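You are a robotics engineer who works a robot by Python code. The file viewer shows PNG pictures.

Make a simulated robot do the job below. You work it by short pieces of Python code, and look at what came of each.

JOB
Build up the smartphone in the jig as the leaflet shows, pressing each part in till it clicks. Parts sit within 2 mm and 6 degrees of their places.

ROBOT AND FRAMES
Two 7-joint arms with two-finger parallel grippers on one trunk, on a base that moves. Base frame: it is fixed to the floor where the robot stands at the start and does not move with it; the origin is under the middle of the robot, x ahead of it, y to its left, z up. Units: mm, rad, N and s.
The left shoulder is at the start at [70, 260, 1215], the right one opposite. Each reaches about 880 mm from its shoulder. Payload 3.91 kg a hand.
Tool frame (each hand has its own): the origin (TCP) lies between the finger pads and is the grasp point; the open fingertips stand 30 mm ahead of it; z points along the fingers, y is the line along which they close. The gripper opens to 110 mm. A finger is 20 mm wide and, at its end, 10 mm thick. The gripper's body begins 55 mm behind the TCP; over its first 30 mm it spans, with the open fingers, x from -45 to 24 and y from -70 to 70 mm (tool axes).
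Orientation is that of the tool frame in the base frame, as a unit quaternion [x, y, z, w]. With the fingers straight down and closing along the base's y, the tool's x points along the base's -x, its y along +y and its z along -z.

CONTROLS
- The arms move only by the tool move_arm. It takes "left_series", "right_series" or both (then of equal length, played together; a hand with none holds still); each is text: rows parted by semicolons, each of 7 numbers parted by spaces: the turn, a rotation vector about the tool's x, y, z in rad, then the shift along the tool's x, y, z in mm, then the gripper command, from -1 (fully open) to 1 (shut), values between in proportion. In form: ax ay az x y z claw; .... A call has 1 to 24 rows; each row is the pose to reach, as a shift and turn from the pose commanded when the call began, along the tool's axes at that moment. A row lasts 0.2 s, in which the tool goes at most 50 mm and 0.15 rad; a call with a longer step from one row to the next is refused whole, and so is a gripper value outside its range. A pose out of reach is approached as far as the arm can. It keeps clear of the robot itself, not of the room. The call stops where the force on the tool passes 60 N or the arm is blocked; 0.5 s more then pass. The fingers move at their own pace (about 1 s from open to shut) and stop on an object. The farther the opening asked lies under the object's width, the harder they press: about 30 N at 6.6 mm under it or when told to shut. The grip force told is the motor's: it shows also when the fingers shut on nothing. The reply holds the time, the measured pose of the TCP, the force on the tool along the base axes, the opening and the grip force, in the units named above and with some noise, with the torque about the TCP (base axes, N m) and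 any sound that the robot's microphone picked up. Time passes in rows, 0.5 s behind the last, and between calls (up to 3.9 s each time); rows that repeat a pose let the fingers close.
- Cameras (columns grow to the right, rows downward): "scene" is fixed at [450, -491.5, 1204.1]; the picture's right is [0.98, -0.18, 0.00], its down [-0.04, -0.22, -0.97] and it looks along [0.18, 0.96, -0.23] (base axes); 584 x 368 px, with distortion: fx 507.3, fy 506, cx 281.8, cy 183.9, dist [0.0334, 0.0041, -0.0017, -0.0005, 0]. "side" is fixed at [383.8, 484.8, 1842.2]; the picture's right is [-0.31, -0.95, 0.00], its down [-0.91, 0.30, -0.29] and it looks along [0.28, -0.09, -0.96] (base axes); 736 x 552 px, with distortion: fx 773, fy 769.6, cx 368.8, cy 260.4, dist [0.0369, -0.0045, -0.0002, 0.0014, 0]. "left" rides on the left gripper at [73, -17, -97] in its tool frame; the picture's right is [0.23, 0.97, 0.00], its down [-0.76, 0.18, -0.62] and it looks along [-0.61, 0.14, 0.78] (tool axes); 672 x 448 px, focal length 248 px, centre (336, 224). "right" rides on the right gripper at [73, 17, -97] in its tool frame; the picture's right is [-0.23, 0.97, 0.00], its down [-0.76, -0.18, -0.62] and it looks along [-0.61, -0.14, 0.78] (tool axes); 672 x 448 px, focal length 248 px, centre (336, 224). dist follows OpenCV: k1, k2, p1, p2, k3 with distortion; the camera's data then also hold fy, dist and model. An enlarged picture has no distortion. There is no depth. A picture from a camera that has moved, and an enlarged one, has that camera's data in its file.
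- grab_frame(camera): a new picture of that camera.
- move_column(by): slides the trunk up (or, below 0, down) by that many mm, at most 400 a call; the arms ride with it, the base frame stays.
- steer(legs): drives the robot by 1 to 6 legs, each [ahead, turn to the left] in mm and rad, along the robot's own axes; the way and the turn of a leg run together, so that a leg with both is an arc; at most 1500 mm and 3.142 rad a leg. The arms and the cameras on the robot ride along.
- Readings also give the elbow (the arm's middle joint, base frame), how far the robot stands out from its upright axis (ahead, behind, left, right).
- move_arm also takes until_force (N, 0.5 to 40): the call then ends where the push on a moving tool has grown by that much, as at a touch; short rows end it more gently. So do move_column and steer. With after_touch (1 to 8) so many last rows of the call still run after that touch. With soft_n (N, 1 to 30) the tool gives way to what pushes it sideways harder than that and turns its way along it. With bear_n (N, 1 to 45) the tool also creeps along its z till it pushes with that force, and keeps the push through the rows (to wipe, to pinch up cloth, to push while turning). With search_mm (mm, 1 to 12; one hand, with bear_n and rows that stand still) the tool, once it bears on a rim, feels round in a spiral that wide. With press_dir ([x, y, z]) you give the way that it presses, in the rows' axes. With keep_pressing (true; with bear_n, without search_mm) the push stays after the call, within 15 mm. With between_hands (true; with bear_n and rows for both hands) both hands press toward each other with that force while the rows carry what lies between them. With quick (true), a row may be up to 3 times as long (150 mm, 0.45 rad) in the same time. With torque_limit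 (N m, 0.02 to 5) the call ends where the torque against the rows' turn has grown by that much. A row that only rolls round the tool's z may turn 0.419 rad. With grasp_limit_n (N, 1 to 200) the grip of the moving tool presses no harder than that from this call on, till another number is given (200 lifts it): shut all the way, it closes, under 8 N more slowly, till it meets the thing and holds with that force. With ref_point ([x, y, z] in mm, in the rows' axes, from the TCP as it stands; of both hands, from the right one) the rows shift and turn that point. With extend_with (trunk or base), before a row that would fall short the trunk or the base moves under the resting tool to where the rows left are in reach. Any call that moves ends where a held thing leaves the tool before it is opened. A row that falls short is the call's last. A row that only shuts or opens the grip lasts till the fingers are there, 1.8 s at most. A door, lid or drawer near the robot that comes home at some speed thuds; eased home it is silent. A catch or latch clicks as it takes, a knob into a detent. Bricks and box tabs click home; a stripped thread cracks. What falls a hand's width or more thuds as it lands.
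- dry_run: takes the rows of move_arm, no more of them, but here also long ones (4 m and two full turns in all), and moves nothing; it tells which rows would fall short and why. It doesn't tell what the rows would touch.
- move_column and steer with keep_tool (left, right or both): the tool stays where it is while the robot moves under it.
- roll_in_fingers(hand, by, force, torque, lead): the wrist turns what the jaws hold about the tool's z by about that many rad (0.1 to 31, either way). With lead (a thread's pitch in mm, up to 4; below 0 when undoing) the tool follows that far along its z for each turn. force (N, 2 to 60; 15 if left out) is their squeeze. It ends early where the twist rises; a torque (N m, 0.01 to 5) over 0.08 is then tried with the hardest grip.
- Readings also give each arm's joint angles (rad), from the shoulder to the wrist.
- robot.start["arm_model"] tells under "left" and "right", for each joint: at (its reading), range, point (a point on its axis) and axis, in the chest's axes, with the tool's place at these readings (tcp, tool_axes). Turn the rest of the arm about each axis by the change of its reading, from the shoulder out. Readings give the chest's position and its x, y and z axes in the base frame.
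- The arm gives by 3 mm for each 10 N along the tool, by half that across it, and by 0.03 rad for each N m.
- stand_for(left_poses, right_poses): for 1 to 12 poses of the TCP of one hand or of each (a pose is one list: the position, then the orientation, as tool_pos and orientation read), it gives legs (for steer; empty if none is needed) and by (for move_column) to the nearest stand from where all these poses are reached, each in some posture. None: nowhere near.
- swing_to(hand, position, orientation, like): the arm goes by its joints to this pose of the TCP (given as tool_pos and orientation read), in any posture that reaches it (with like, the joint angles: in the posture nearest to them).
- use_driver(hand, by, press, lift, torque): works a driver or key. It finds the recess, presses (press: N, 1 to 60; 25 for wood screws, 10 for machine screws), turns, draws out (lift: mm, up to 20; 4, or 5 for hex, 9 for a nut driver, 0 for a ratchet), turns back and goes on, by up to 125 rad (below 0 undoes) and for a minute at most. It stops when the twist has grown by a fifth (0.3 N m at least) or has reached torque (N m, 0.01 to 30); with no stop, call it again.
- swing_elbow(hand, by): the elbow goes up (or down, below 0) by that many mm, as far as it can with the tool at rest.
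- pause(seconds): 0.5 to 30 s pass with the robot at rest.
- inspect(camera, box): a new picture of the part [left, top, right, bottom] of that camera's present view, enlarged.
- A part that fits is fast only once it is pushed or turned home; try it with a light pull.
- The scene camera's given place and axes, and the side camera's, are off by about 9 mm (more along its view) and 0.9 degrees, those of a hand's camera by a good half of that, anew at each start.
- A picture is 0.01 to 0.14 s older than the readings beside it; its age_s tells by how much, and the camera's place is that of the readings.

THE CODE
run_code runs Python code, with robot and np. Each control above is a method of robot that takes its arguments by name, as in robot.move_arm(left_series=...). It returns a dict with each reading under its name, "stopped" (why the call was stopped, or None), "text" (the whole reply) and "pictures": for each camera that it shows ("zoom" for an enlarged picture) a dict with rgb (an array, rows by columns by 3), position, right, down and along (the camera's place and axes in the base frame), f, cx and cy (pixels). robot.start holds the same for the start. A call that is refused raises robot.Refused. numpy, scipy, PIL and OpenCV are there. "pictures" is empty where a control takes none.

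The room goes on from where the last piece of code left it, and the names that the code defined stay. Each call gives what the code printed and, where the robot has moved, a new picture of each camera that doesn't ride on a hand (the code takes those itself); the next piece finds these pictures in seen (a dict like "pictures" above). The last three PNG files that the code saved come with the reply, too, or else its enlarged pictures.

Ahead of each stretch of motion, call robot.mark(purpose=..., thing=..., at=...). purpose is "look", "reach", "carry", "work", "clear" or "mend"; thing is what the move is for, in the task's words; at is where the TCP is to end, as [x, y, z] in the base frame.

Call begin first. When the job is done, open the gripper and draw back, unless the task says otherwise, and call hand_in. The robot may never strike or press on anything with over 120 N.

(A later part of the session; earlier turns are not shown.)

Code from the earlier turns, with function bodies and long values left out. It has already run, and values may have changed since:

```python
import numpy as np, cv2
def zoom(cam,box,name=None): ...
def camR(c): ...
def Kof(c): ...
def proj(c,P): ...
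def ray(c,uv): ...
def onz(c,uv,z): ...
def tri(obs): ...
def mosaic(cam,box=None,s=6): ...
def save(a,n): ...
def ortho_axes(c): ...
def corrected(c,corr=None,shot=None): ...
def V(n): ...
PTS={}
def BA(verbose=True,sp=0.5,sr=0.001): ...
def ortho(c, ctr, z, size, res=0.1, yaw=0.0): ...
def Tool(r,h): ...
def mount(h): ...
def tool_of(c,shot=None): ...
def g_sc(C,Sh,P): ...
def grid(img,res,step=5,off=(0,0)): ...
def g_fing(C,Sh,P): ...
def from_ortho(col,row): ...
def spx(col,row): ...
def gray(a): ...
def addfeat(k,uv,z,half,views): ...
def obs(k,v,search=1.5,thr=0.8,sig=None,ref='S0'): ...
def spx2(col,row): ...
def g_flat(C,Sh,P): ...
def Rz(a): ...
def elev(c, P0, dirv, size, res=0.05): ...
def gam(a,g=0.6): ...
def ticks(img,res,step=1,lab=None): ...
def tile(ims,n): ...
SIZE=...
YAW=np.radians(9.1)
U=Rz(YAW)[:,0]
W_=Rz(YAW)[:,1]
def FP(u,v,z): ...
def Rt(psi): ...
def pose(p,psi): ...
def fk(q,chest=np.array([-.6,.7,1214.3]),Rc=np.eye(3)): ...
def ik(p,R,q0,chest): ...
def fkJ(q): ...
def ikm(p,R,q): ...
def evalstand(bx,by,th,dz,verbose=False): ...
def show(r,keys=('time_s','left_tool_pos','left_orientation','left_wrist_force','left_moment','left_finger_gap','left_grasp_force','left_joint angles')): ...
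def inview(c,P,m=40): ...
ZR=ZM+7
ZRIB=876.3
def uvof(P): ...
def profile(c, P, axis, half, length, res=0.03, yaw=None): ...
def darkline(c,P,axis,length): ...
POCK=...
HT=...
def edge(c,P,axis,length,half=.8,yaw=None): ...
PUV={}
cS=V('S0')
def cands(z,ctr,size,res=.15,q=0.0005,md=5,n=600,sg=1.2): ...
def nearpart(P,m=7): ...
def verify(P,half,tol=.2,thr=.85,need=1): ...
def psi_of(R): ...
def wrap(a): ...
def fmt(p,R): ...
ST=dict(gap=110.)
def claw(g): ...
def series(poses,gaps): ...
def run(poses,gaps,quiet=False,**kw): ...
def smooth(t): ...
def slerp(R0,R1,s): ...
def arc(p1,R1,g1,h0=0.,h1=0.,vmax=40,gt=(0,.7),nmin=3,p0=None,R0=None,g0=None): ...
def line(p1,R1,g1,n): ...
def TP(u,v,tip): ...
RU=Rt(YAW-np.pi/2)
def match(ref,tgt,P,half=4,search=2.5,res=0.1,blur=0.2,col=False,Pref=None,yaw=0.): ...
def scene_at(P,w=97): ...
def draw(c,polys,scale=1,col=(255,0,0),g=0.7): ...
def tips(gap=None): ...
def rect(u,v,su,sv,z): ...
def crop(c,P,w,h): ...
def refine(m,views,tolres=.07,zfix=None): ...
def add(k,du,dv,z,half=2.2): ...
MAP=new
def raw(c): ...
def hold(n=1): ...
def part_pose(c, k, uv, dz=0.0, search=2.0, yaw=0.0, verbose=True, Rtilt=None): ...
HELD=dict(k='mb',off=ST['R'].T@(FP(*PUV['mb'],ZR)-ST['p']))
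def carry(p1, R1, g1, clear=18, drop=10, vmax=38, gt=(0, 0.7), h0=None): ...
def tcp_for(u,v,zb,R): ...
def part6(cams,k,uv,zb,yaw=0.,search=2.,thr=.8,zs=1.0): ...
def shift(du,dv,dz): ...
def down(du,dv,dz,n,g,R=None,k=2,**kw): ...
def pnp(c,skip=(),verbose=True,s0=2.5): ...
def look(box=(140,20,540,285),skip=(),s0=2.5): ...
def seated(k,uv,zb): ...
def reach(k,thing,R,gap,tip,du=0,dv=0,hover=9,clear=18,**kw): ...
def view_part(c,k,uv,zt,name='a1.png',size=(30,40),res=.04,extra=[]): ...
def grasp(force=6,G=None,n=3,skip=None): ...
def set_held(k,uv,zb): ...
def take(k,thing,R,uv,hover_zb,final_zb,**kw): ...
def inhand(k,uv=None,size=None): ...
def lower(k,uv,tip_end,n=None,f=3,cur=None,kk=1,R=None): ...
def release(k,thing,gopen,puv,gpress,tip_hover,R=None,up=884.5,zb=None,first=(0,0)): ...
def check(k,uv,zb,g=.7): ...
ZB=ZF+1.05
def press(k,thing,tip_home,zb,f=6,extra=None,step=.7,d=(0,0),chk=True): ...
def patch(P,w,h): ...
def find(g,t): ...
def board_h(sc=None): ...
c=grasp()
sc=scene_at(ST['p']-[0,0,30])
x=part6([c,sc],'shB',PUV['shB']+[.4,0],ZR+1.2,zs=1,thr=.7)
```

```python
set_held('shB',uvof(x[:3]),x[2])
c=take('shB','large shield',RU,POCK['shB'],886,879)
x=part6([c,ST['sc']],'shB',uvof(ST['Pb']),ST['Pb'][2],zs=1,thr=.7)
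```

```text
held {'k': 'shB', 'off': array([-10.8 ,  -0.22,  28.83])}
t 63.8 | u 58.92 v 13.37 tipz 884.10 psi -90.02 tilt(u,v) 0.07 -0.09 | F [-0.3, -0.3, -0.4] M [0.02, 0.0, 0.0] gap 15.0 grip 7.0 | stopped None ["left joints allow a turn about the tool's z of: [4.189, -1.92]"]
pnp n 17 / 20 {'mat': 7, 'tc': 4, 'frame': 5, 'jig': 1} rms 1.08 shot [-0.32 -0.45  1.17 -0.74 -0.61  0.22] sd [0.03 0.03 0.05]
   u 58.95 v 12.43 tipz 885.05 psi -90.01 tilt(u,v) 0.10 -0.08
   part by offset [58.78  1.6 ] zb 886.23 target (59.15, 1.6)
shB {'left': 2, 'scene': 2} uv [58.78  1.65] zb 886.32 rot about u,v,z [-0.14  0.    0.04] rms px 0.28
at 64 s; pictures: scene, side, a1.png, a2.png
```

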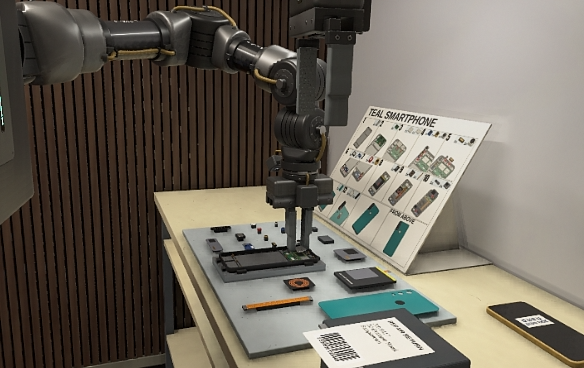

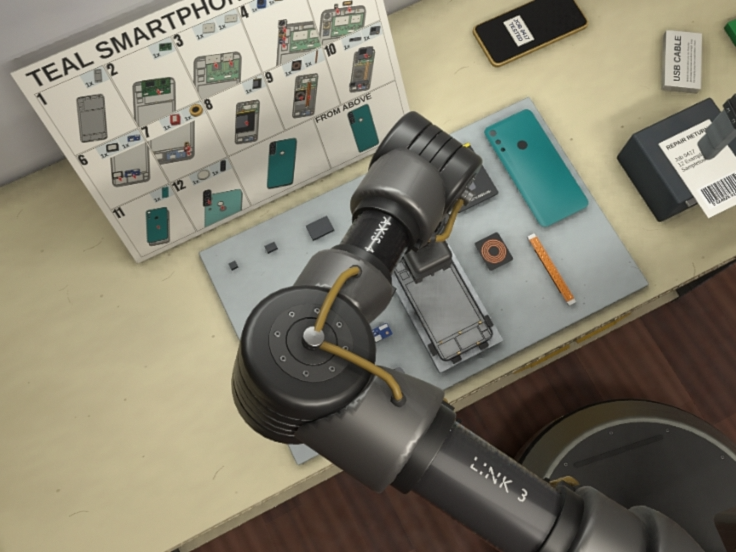

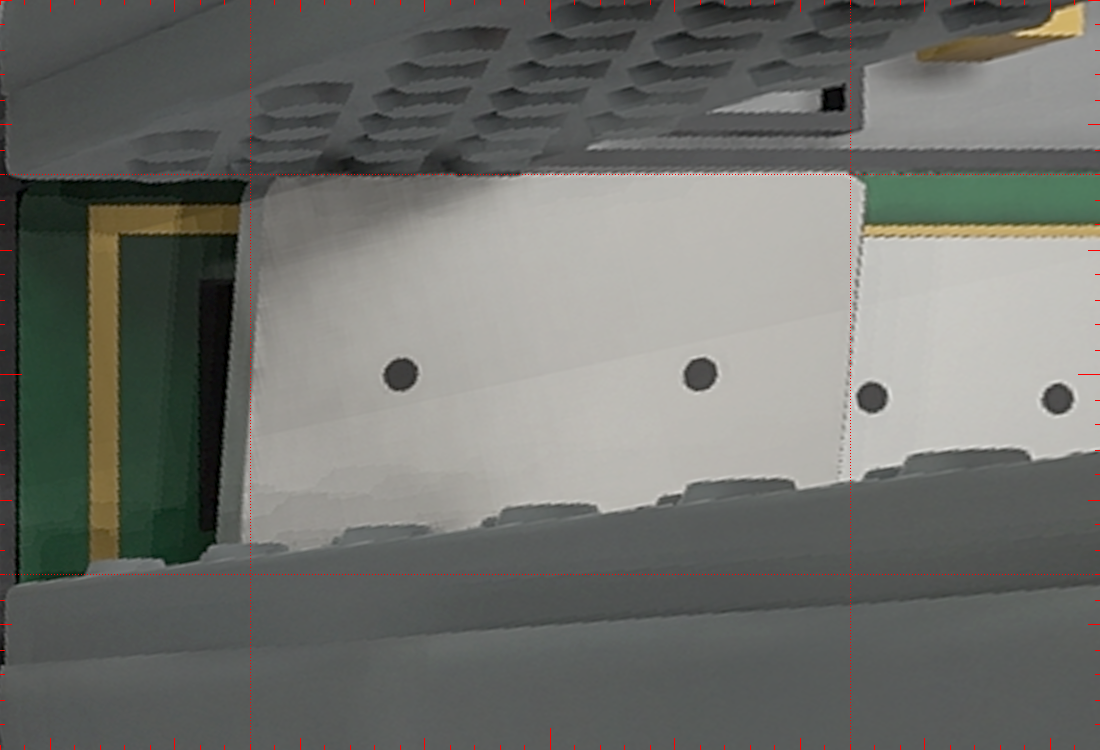

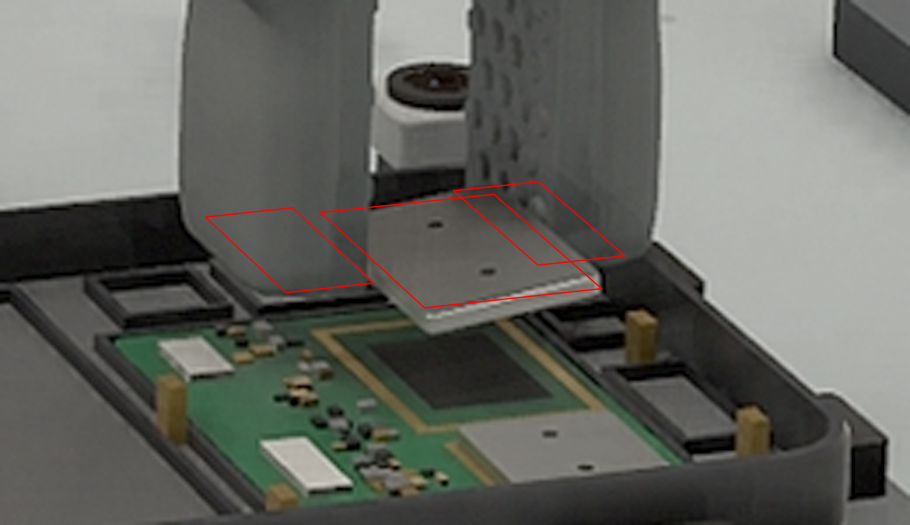

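```python
set_held('shB',uvof(x[:3]),x[2])
c=lower('shB',POCK['shB'],878.1,cur=(58.9,1.65))
x=part6([c,ST['sc']],'shB',uvof(ST['Pb']),ST['Pb'][2],zs=1,thr=.7)
if np.abs(uvof(x[:3])-POCK['shB']).max()<.5:
    c=release('shB','large shield',19,(57,-1),3,883,zb=ZB+1.7,up=884)
```

```text
held {'k': 'shB', 'off': array([-10.75,  -0.22,  28.74])}
t 65.2 | u 59.70 v 12.53 tipz 876.20 psi -90.02 tilt(u,v) 0.07 -0.09 | F [-0.7, 0.1, -0.7] M [-0.04, -0.02, -0.01] gap 15.0 grip 6.3 | stopped None ["left joints allow a turn about the tool's z of: [4.189, -1.92]"]
pnp n 11 / 16 {'mat': 2, 'tc': 4, 'frame': 5} rms 1.11 shot [-0.06 -2.56 -0.72 -0.46  0.27  1.82] sd [0.03 0.05 0.09]
   u 59.23 v 12.35 tipz 878.53 psi -90.00 tilt(u,v) 0.12 0.02
   part by offset [59.08  1.61] zb 879.78 target (59.15, 1.6)
shB {'left': 2, 'scene': 2} uv [59.12  1.46] zb 879.57 rot about u,v,z [-0.16  0.   -0.02] rms px 0.66
t 67.1 | u 57.48 v -0.07 tipz 882.20 psi -90.02 tilt(u,v) -0.09 -0.07 | F [-0.8, -0.7, 0.6] M [0.01, 0.02, 0.04] gap 4.3 grip 0.0 | stopped None ["left joints allow a turn about the tool's z of: [4.189, -1.92]"]
pnp n 17 / 21 {'mat': 3, 'tc': 4, 'bat': 1, 'frame': 9} rms 0.95 shot [ 0.06 -1.64 -1.41 -1.52  0.05  0.94] sd [0.02 0.03 0.08]
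   u 56.91 v -0.39 tipz 883.31 psi -89.96 tilt(u,v) 0.01 -0.05
at 67 s; pictures: scene, side, a1.png, a2.png
```

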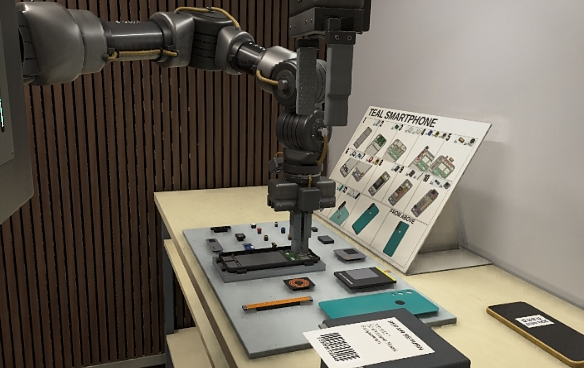

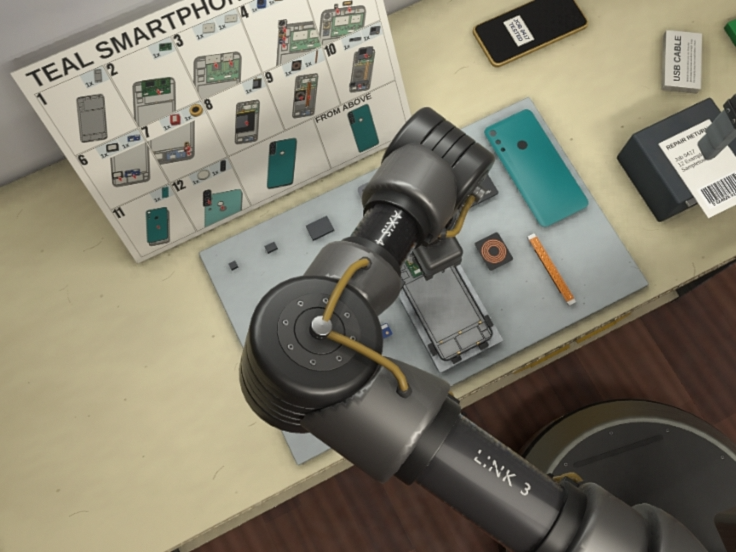

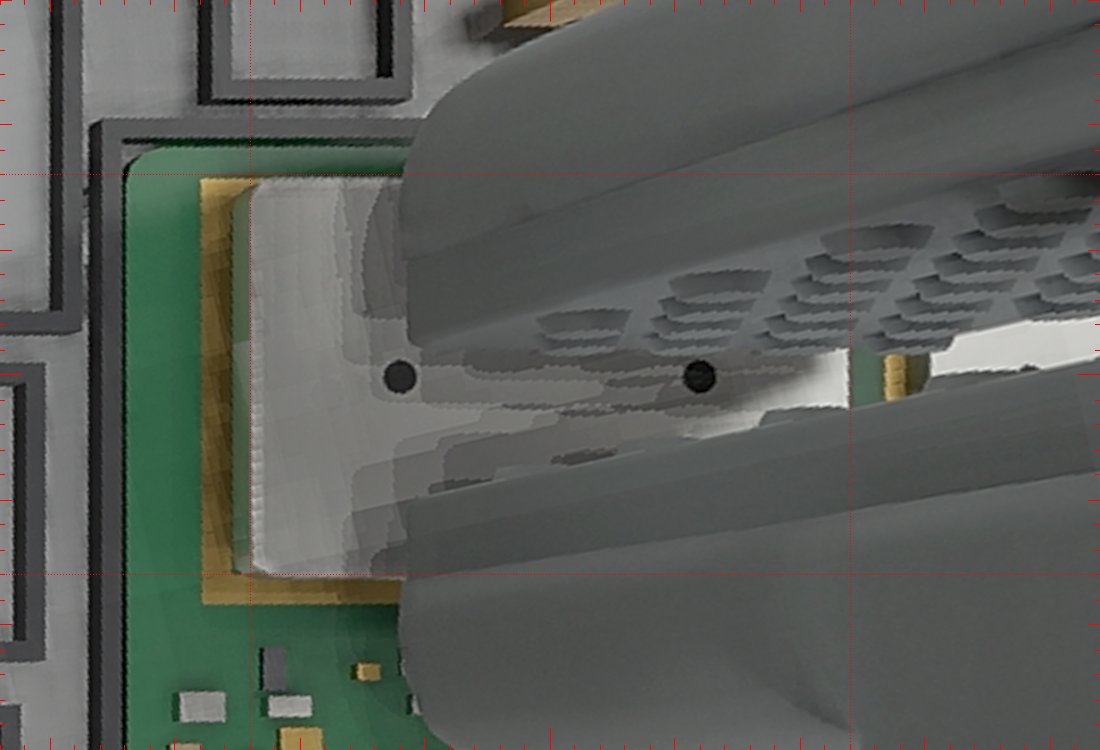

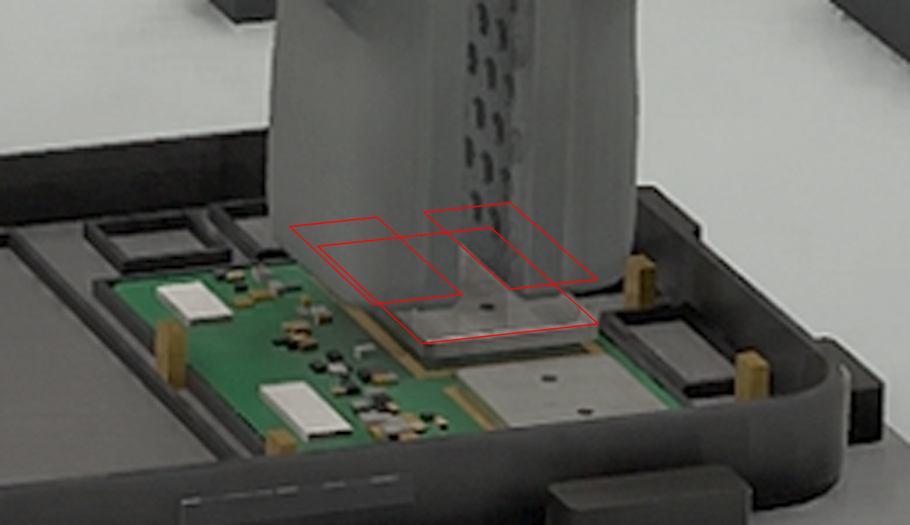

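```python
def press(k,thing,tip_touch,zb,f=11.5,over=8.4,step=.7,d=(0,0),comp=(.17,.04),chk=True,purpose='work'):
    robot.mark(purpose=purpose,thing=thing,at=[float(x) for x in np.r_[ST['p'][:2],tip_touch-1.4+30]])
    R=ST['R'];z0=ST['p'][2]-30;ps=[]
    n0=int(np.ceil(max(0,z0-tip_touch-.3)/1.6))
    for i in range(n0): ps.append((shift(d[0],d[1],(tip_touch+.3-z0)*(i+1)/n0),R))
    o=0
    while o<over-1e-6:
        o=min(over,o+(1.1 if o<3 else step));ps.append((shift(d[0]+comp[0]*o,d[1]+comp[1]*o,tip_touch-o-z0),R))
    r=run(ps,[ST['gap']]*len(ps),until_force=f)
    ST['heard']=[l for l in r['text'].split('\n') if 'heard' in l];print('HEARD',ST['heard'],len(ps),'rows')
    ST['cmd']=None if r['stopped'] else ps[-1]
    if chk: return check(k,POCK[k],zb)
c=press('shB','large shield',880.8,ZB+.3);board_h()
```

```text
t 69.4 | u 58.41 v 0.08 tipz 878.10 psi -90.02 tilt(u,v) -0.09 -0.07 | F [-0.3, 0.0, 2.8] M [0.02, 0.0, -0.03] gap 4.3 grip 0.2 | stopped stopped in row 9 (left hand): the force on the tool changed by as much as was asked; the commanded pose now lies on the row's line, as far along as the tool got ["left joints allow a turn about the tool's z of: [4.189, -1.92]", 'heard: snap, pop', "stopped in row 9 (left hand): the force on the tool changed by as much as was asked; the commanded pose now lies on the row's line, as far along as the tool got"]
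HEARD ['heard: snap, pop'] 13 rows
pnp n 17 / 21 {'mat': 3, 'tc': 4, 'frame': 10} rms 0.97 shot [ 0.15 -1.76 -0.62 -0.71  0.11  1.6 ] sd [0.02 0.04 0.09]
   u 57.46 v -0.24 tipz 879.46 psi -89.98 tilt(u,v) -0.03 -0.05
board px (latched: -1.3,-1.9) -0.87 0.96 -1.61 0.94
at 69 s; pictures: scene, side, a1.png, a2.png
```

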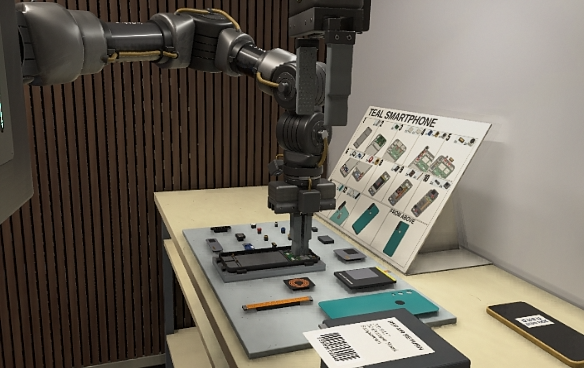

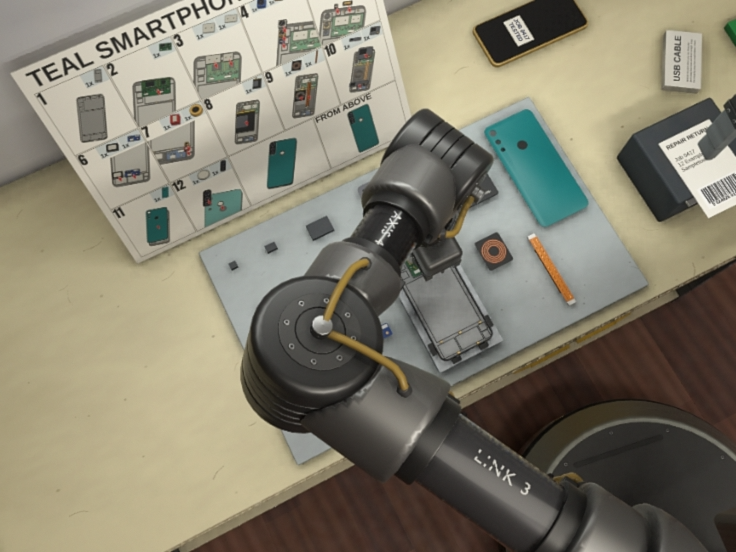

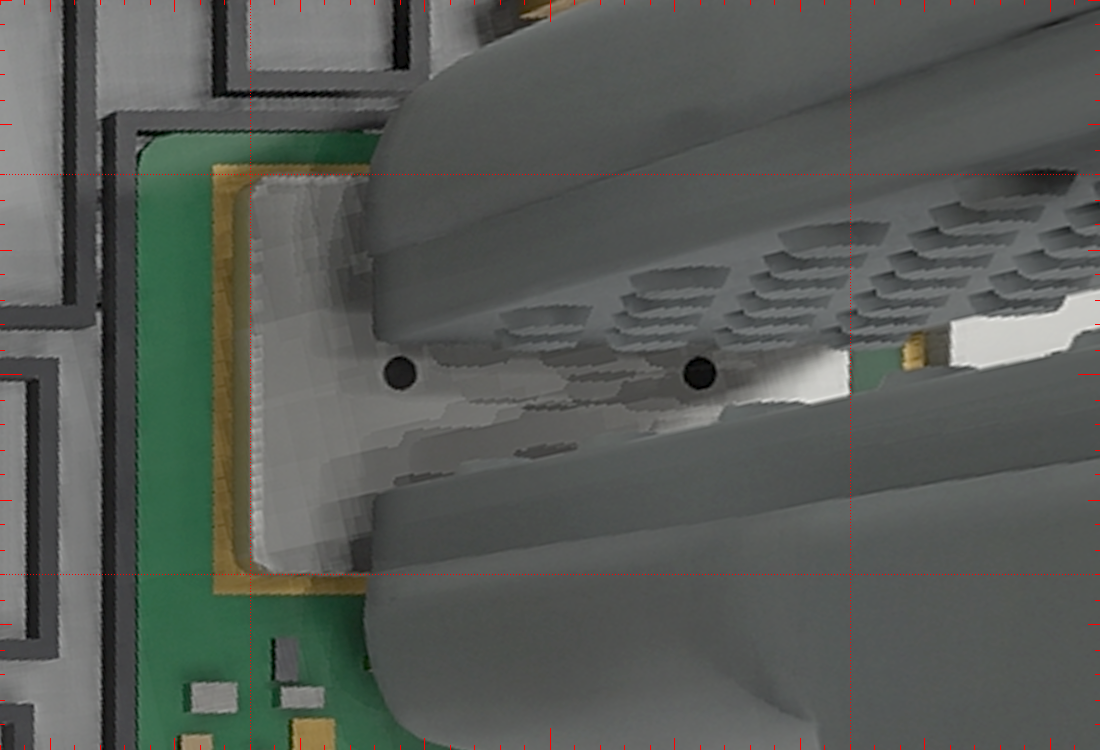

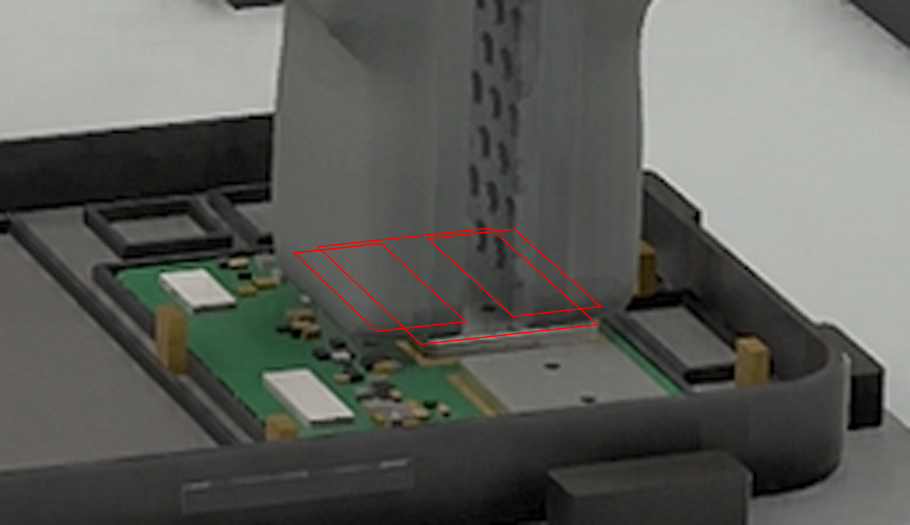

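```python
def retouch(thing,puv,gap,tip_touch,up=884.5,f=5,R=None,purpose='mend'):
    R=ST['R'] if R is None else R;G=TP(*puv,tip_touch+2.5)
    robot.mark(purpose=purpose,thing=thing,at=[float(x) for x in TP(*puv,tip_touch)])
    p1=np.r_[ST['p'][:2],max(up+30,ST['p'][2]+3)]
    ps,gs=arc(G,R,gap,5,9,vmax=16,gt=(0,.45),nmin=4,p0=p1)
    r=run([(p1,ST['R'])]+ps,[ST['gap']]+gs,grasp_limit_n=200);c=look()
    d=np.asarray(puv)-uvof(ST['p']);dz=tip_touch-(ST['p'][2]-30)-f*.6
    r=down(d[0],d[1],dz,int(np.ceil(-dz/.8)),gap,k=1,until_force=f)
    ST['heard']=[l for l in r['text'].split('\n') if 'heard' in l];print('HEARD',ST['heard']);return look()
c=retouch('main board',(27.5,-8),24,878.2);board_h()
x=part6([c],'shB',POCK['shB'],ZB+.3,zs=.1);x=part6([c],'shS',POCK['shS'],ZB+.3,zs=.1)
save(crop(c,FP(50,0,878),1100,900)['rgb'],'a1.png')
```

```text
t 70.7 | u 29.21 v -6.48 tipz 878.30 psi -90.02 tilt(u,v) -0.09 -0.07 | F [0.2, 0.3, -0.3] M [0.01, 0.01, 0.02] gap 24.4 grip 0.1 | stopped None ["left joints allow a turn about the tool's z of: [4.363, -1.745]"]
pnp n 21 / 22 {'mat': 6, 'tc': 2, 'coil': 1, 'frame': 11, 'jig': 1} rms 0.85 shot [-2.07 -1.98  0.53 -1.37  0.77  1.7 ] sd [0.03 0.02 0.05]
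   u 28.29 v -7.39 tipz 880.01 psi -89.91 tilt(u,v) -0.03 -0.09
t 72.4 | u 28.90 v -7.14 tipz 877.00 psi -90.02 tilt(u,v) -0.09 -0.07 | F [0.6, 0.1, 0.7] M [-0.02, 0.02, 0.03] gap 24.4 grip 0.0 | stopped stopped in row 6 (left hand): the force on the tool changed by as much as was asked; the commanded pose now lies on the row's line, as far along as the tool got ["left joints allow a turn about the tool's z of: [4.363, -1.745]", 'heard: snap', "stopped in row 6 (left hand): the force on the tool changed by as much as was asked; the commanded pose now lies on the row's line, as far along as the tool got"]
HEARD ['heard: snap']
pnp n 21 / 22 {'mat': 6, 'tc': 2, 'coil': 1, 'frame': 11, 'jig': 1} rms 0.87 shot [-2.51 -0.86  0.54 -0.8  -0.8   1.69] sd [0.03 0.02 0.05]
   u 27.63 v -7.95 tipz 878.35 psi -89.92 tilt(u,v) -0.01 -0.21
board px (latched: -1.3,-1.9) -1.64 0.93 -1.81 0.75
shB {'left': 2} uv [59.15  1.48] zb 876.68 rot about u,v,z [-0.38  0.   -0.05] rms px 0.06
Traceback (most recent call last):
  File "code69", line 12, in <module>
    x=part6([c],'shB',POCK['shB'],ZB+.3,zs=.1);x=part6([c],'shS',POCK['shS'],ZB+.3,zs=.1)
                                                 ~~~~~^^^^^^^^^^^^^^^^^^^^^^^^^^^^^^^^^^^
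  File "code38", line 14, in part6
    sol=least_squares(f,x,loss='cauchy',f_scale=2,x_scale=[1,1,1,.02,.02,.02]);x=sol.x
  File "code38", line 13, in f
    def f(x): return np.r_[np.concatenate([(proj(c,pos(x,P))[0]-uv_)/.5 for c,P,uv_ in ob]),(x-x0)/[2,2,zs,.02,.02,.03]]
                           ~~~~~~~~~~~~~~^^^^^^^^^^^^^^^^^^^^^^^^^^^^^^^^^^^^^^^^^^^^^^^^^^
ValueError: need at least one array to concatenate
at 72 s; pictures: scene, side, 802_zoom.png, 803_zoom.png, 804_zoom.png
```

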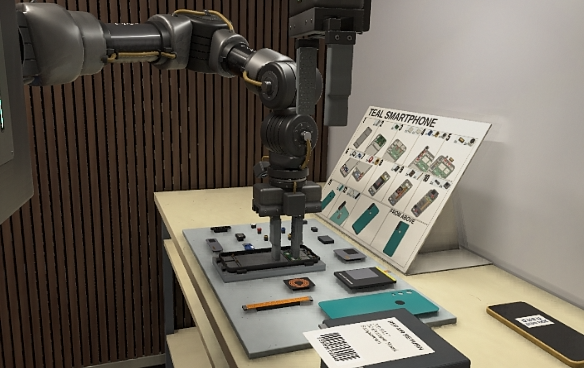

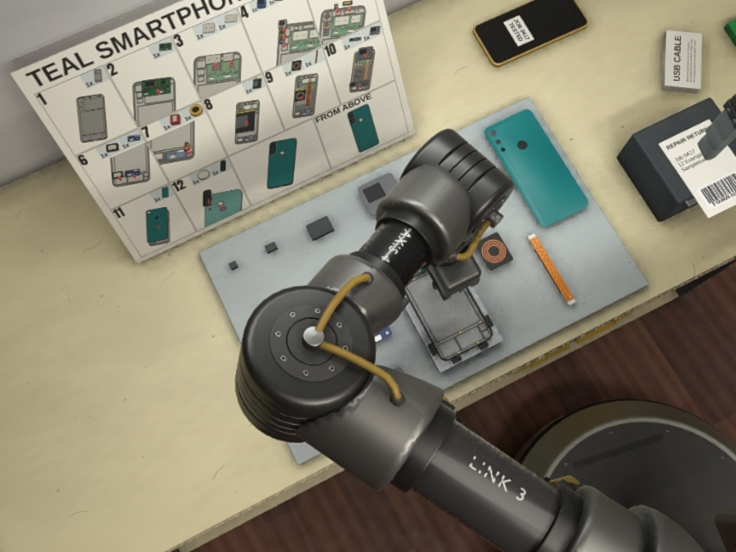

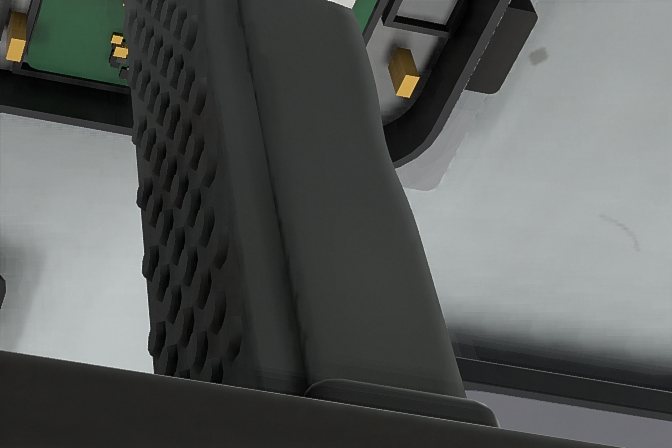

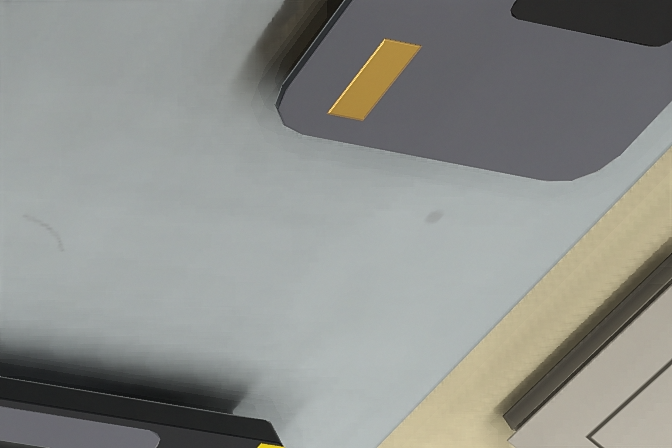

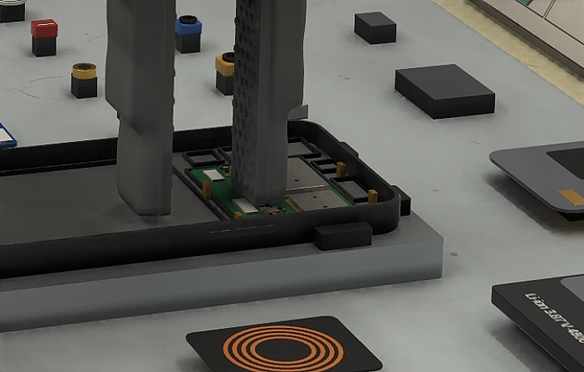

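```python
seated('shB',POCK['shB'],ZB+.3);seated('shS',POCK['shS'],ZB+.3)
c=reach('camB','blue camera',RU,15,ZR+2.5,dv=-2.1,hover=10)
view_part(c,'camB',PUV['camB'],ZR+3.8,size=(16,22),res=.025)
ims=[view_part(c,k,PUV[k],ZR+HT[k],None,size=(16,18),res=.04) for k in('camY','camF','red','motor','fp','camG') if inview(c,FP(*PUV[k],ZR))]
save(tile(ims,3),'a2.png')
```

```text
t 75.4 | u 88.07 v 165.67 tipz 880.20 psi -90.02 tilt(u,v) -0.15 0.17 | F [0.4, -0.8, 0.4] M [-0.01, 0.0, -0.02] gap 15.4 grip 0.0 | stopped None ["left joints allow a turn about the tool's z of: [3.665, -2.443]"]
pnp n 28 / 29 {'mat': 23, 'spk': 4, 'motor': 1} rms 0.67 shot [ 0.43  1.63  0.42 -0.73 -0.71  2.01] sd [0.03 0.03 0.04]
   u 89.14 v 165.09 tipz 880.33 psi -90.03 tilt(u,v) -0.23 0.16
   want u 88.78 v 167.10 tipz 869.92 psi -90.00 tilt(u,v) 0.00 0.00
at 75 s; pictures: scene, side, a1.png, a2.png
```

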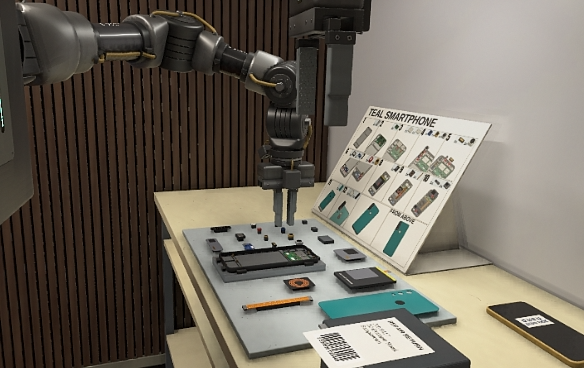

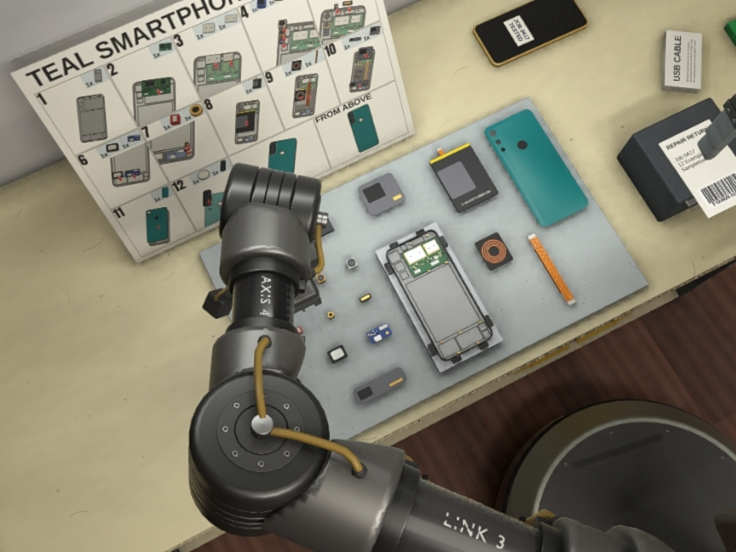

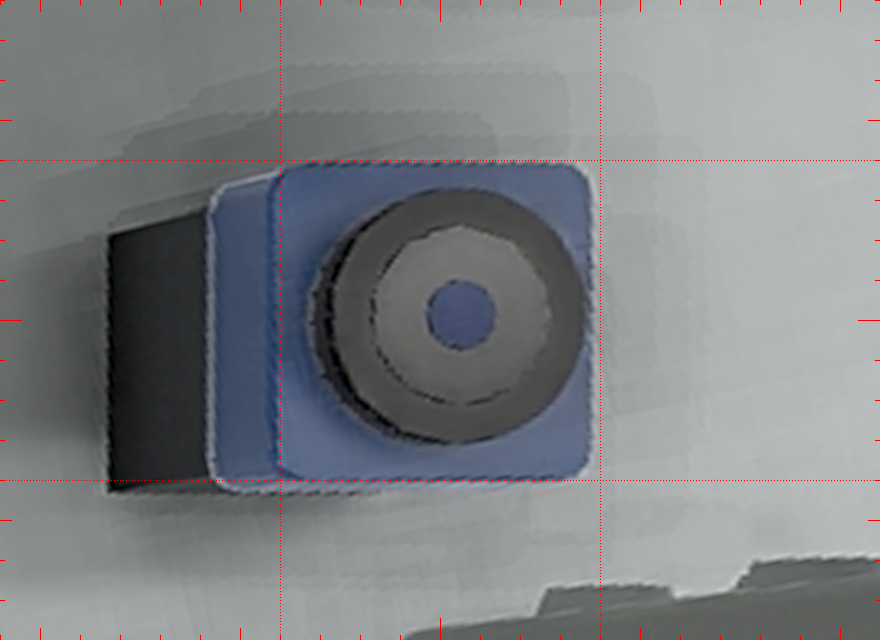

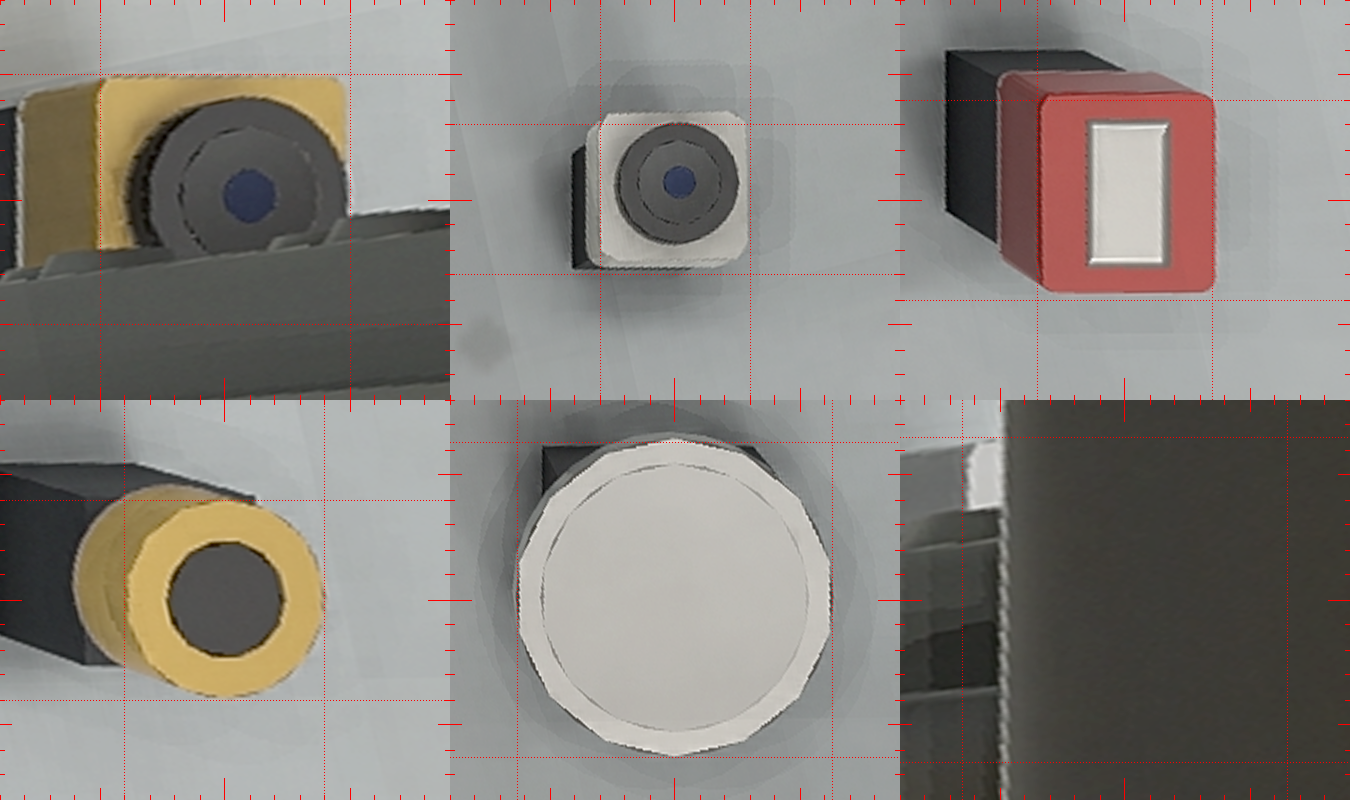

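```python
PUV['camB']=np.array([88.76,169.33]);PUV['camF']=np.array([88.65,214.0]);PUV['red']=np.array([39.0,179.1]);PUV['camY']=np.array([88.72,124.42]);PUV['fp']=np.array([39.05,220.96])
ST['G']=TP(88.76,169.33-2.1,ZR+2.5)
c=grasp()
view_part(c,'camB',PUV['camB'],ZR+3.8,size=(16,22),res=.025)
sc=scene_at(ST['p']-[0,0,30]);save(draw(crop(sc,ST['p']-[0,0,30],200,120),tips()+[rect(*PUV['camB'],8,8,ZR+3.8)],4),'a2.png')
```

```text
t 77.4 | u 89.52 v 168.38 tipz 868.70 psi -90.02 tilt(u,v) -0.24 0.10 | F [0.0, 0.9, 0.7] M [-0.01, -0.01, 0.01] gap 7.5 grip 5.1 | stopped None ["left joints allow a turn about the tool's z of: [3.665, -2.443]"]
pnp n 28 / 29 {'mat': 23, 'spk': 4, 'motor': 1} rms 0.84 shot [ 1.36 -0.14  0.42 -0.66  0.52  0.95] sd [0.02 0.03 0.06]
   u 89.08 v 167.25 tipz 870.23 psi -90.08 tilt(u,v) -0.29 0.19
at 77 s; pictures: scene, side, a1.png, a2.png
```

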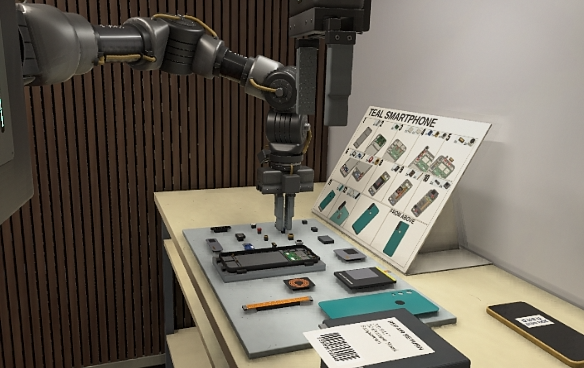

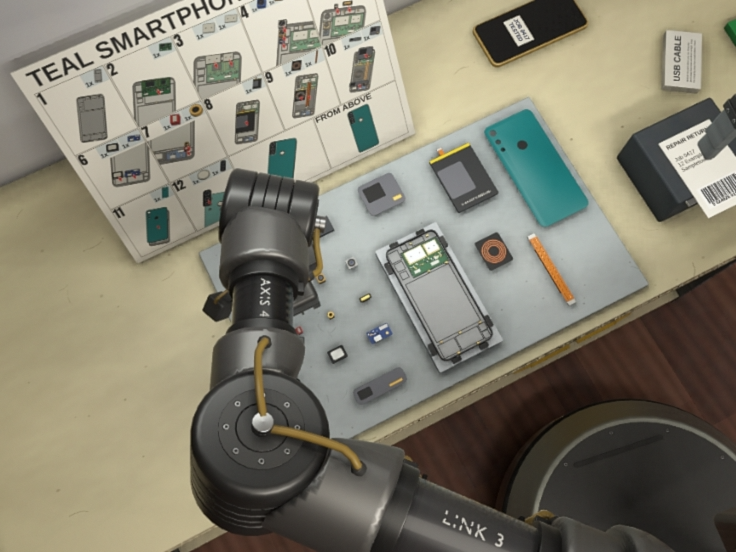

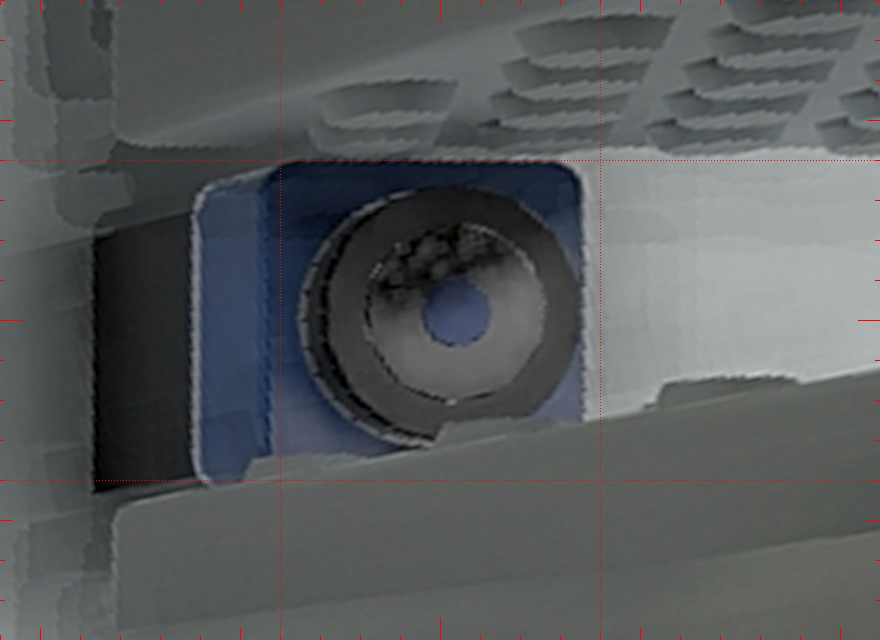

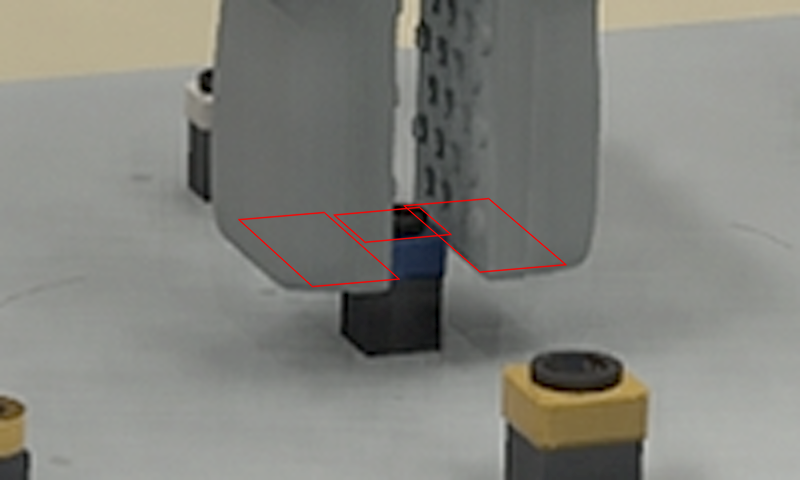

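```python
set_held('camB',(88.8,169.72),ZR)
def inhand(k,uv=None,size=None):
    c=look();Pb=ST['p']+ST['R']@HELD['off'];print('   part by offset',uvof(Pb),'zb %.2f'%Pb[2],'target',uv);ST['Pb']=Pb
    size=size or tuple(np.array(SIZE[k])+[8,14]);res=max(.025,max(size)/1100)
    o=view_part(c,k,uvof(Pb),Pb[2]+HT[k],None,size,res);print('   res',res,'centre px',(o.shape[1]-1)/2,(o.shape[0]-1)/2)
    sc=scene_at(ST['p']-[0,0,30]);ST['sc']=sc
    s=draw(crop(sc,Pb,260,150),[rect(*uvof(Pb),*SIZE[k],Pb[2]+HT[k]),rect(*uvof(Pb),*SIZE[k],Pb[2])],3.5)
    save(o,'a1.png');save(s,'a2.png');return c
c=take('camB','blue camera',RU,POCK['camB'],883.5,876.8)
```

```text
held {'k': 'camB', 'off': array([ 2.36, -0.11, 32.82])}
t 79.8 | u 41.46 v 25.78 tipz 884.20 psi -90.09 tilt(u,v) 0.16 -0.01 | F [-0.1, 0.0, -0.8] M [-0.03, 0.02, 0.02] gap 7.7 grip 5.1 | stopped None ["left joints allow a turn about the tool's z of: [4.189, -1.92]"]
pnp n 14 / 16 {'mat': 8, 'tc': 4, 'ear': 1, 'sub': 1} rms 0.55 shot [-1.42  0.32  1.7  -0.75  0.39  2.31] sd [0.03 0.03 0.06]
   u 41.18 v 24.94 tipz 886.16 psi -90.06 tilt(u,v) 0.33 0.04
   part by offset [41.26 27.32] zb 883.35 target (41.08, 26.81)
   res 0.025 centre px 439.5 319.5
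at 80 s; pictures: scene, side, a1.png, a2.png
```

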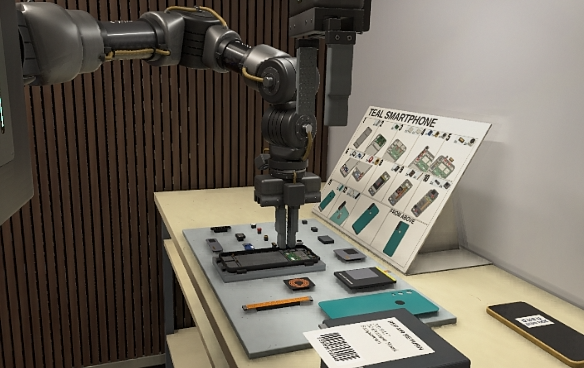

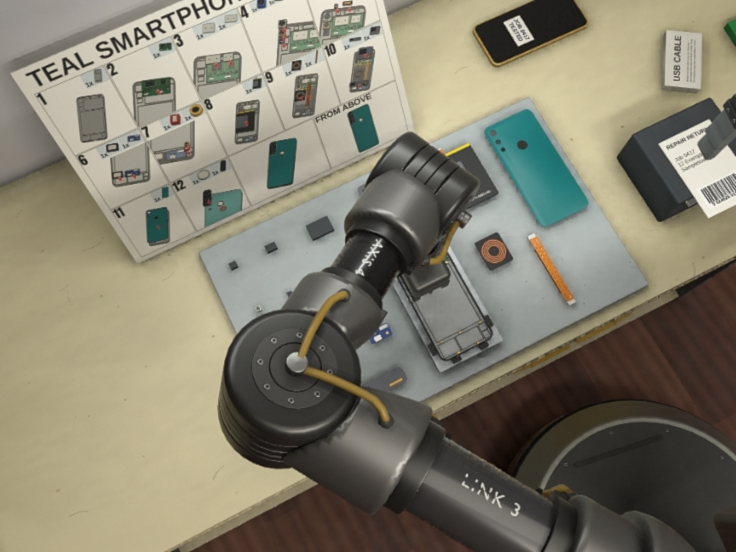

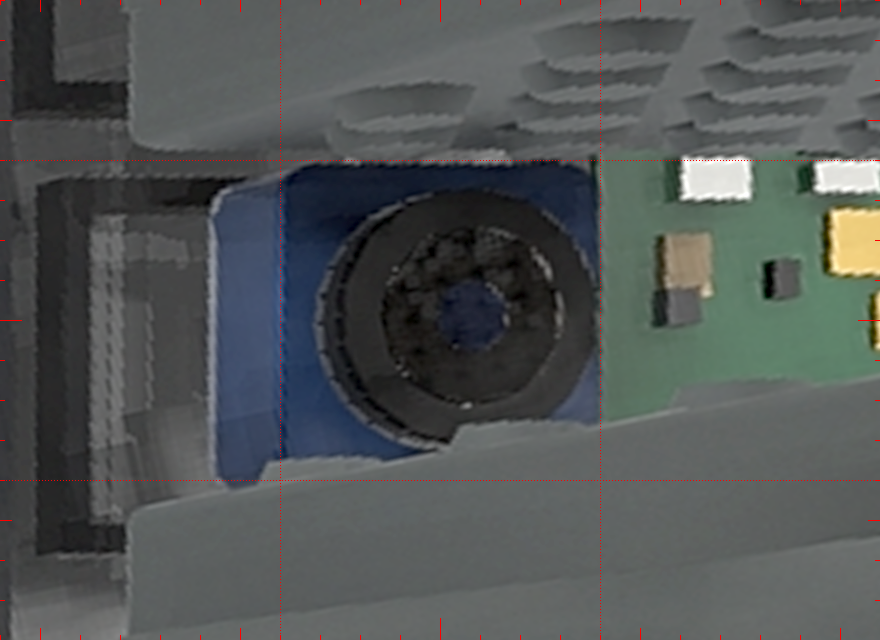

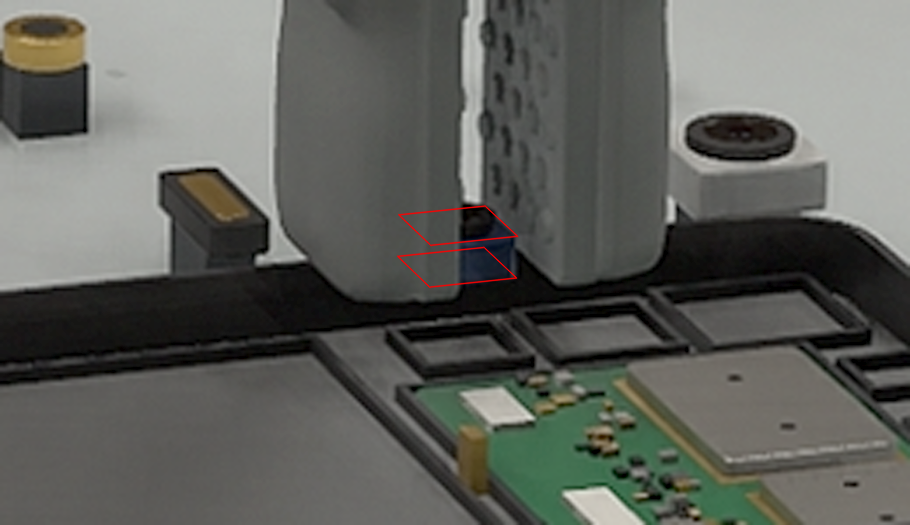

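```python
RIB={'mb':(37.3,52.7),'camG':(14.4,14.4),'camY':(11.4,11.4),'camB':(9.4,9.4),'camF':(7.4,7.4),'ear':(7.4,17.4),'bat':(85.14,63.22),'spk':(18.4,23.4),'sub':(18.4,31.35),'motor':(9.4,9.4),'red':(9.4,8.4)}
def ribview(c,uv,size=(60,44),res=.05,name='a3.png'):
    o=gam(ortho(c,FP(*uv,ZRIB),ZRIB,size,res,YAW),.55).copy();h,w=o.shape[:2]
    for k,(a,b) in RIB.items():
        pts=np.array([[(w-1)/2-(POCK[k][1]+sb*b/2-uv[1])/res,(h-1)/2-(POCK[k][0]+sa*a/2-uv[0])/res] for sa,sb in((1,1),(1,-1),(-1,-1),(-1,1))])
        cv2.polylines(o,[(pts*16).astype(np.int32)],True,(255,0,0),1,cv2.LINE_AA,4)
    if name: save(o,name)
    return o
ribview(c,(45,22),size=(70,40),name='a1.png');
```

```text
at 80 s; pictures: a1.png
```

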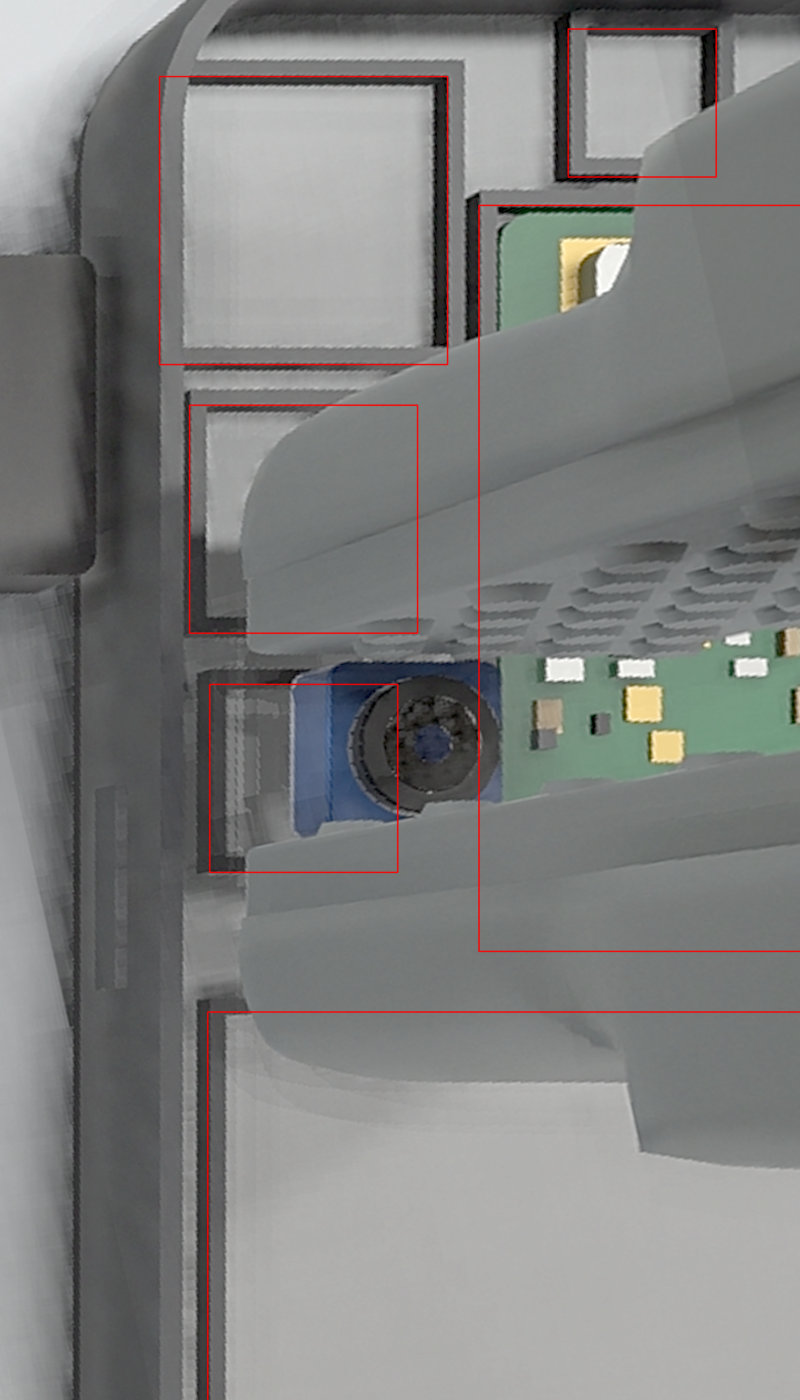

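```python
S1=corrected(mosaic('side',[400,270,520,380]))
for nm,u,v,z,h in(('rib',-59.7,9,875.8,4),('rib',-59.7,-24.5,875.8,4),('rib',-69,-25,875.8,4),('rib',-55.7,31.6,875.8,3),('wall',-79,-34,881,5),('wall',-79,33,881,5),('block',-87,-17,877.5,5),('block',-66,-42,877.5,4),('jig corner',-90,-45,872.5,4),('jig corner',-90,45,872.5,4)):
    d,s=match(cS,S1,FP(u,v,z),h,1.5);print(nm,u,v,None if d is None else np.array([d@U,d@W_]),round(s,2))
for k in('m1','m2','m3'):
    if inview(S1,PTS[k]): d,s=match(cS,S1,PTS[k],3,1.5);print(k,None if d is None else np.array([d@U,d@W_]),round(s,2))
save(S1['rgb'],'a1.png')
```

```text
rib -59.7 9 [ 0.29 -0.16] 1.0
rib -59.7 -24.5 [ 0.25 -0.14] 0.99
rib -69 -25 [ 0.29 -0.15] 0.99
rib -55.7 31.6 [ 0.29 -0.25] 0.99
wall -79 -34 [ 0.25 -0.15] 0.98
wall -79 33 [ 0.38 -0.25] 0.98
block -87 -17 [ 0.02 -0.03] 0.97
block -66 -42 [ 0.02 -0.02] 0.98
jig corner -90 -45 [-0.02 -0.01] 0.98
jig corner -90 45 [ 0.08 -0.12] 0.99
m1 [ 0.   -0.01] 1.0
at 80 s; pictures: a1.png
```

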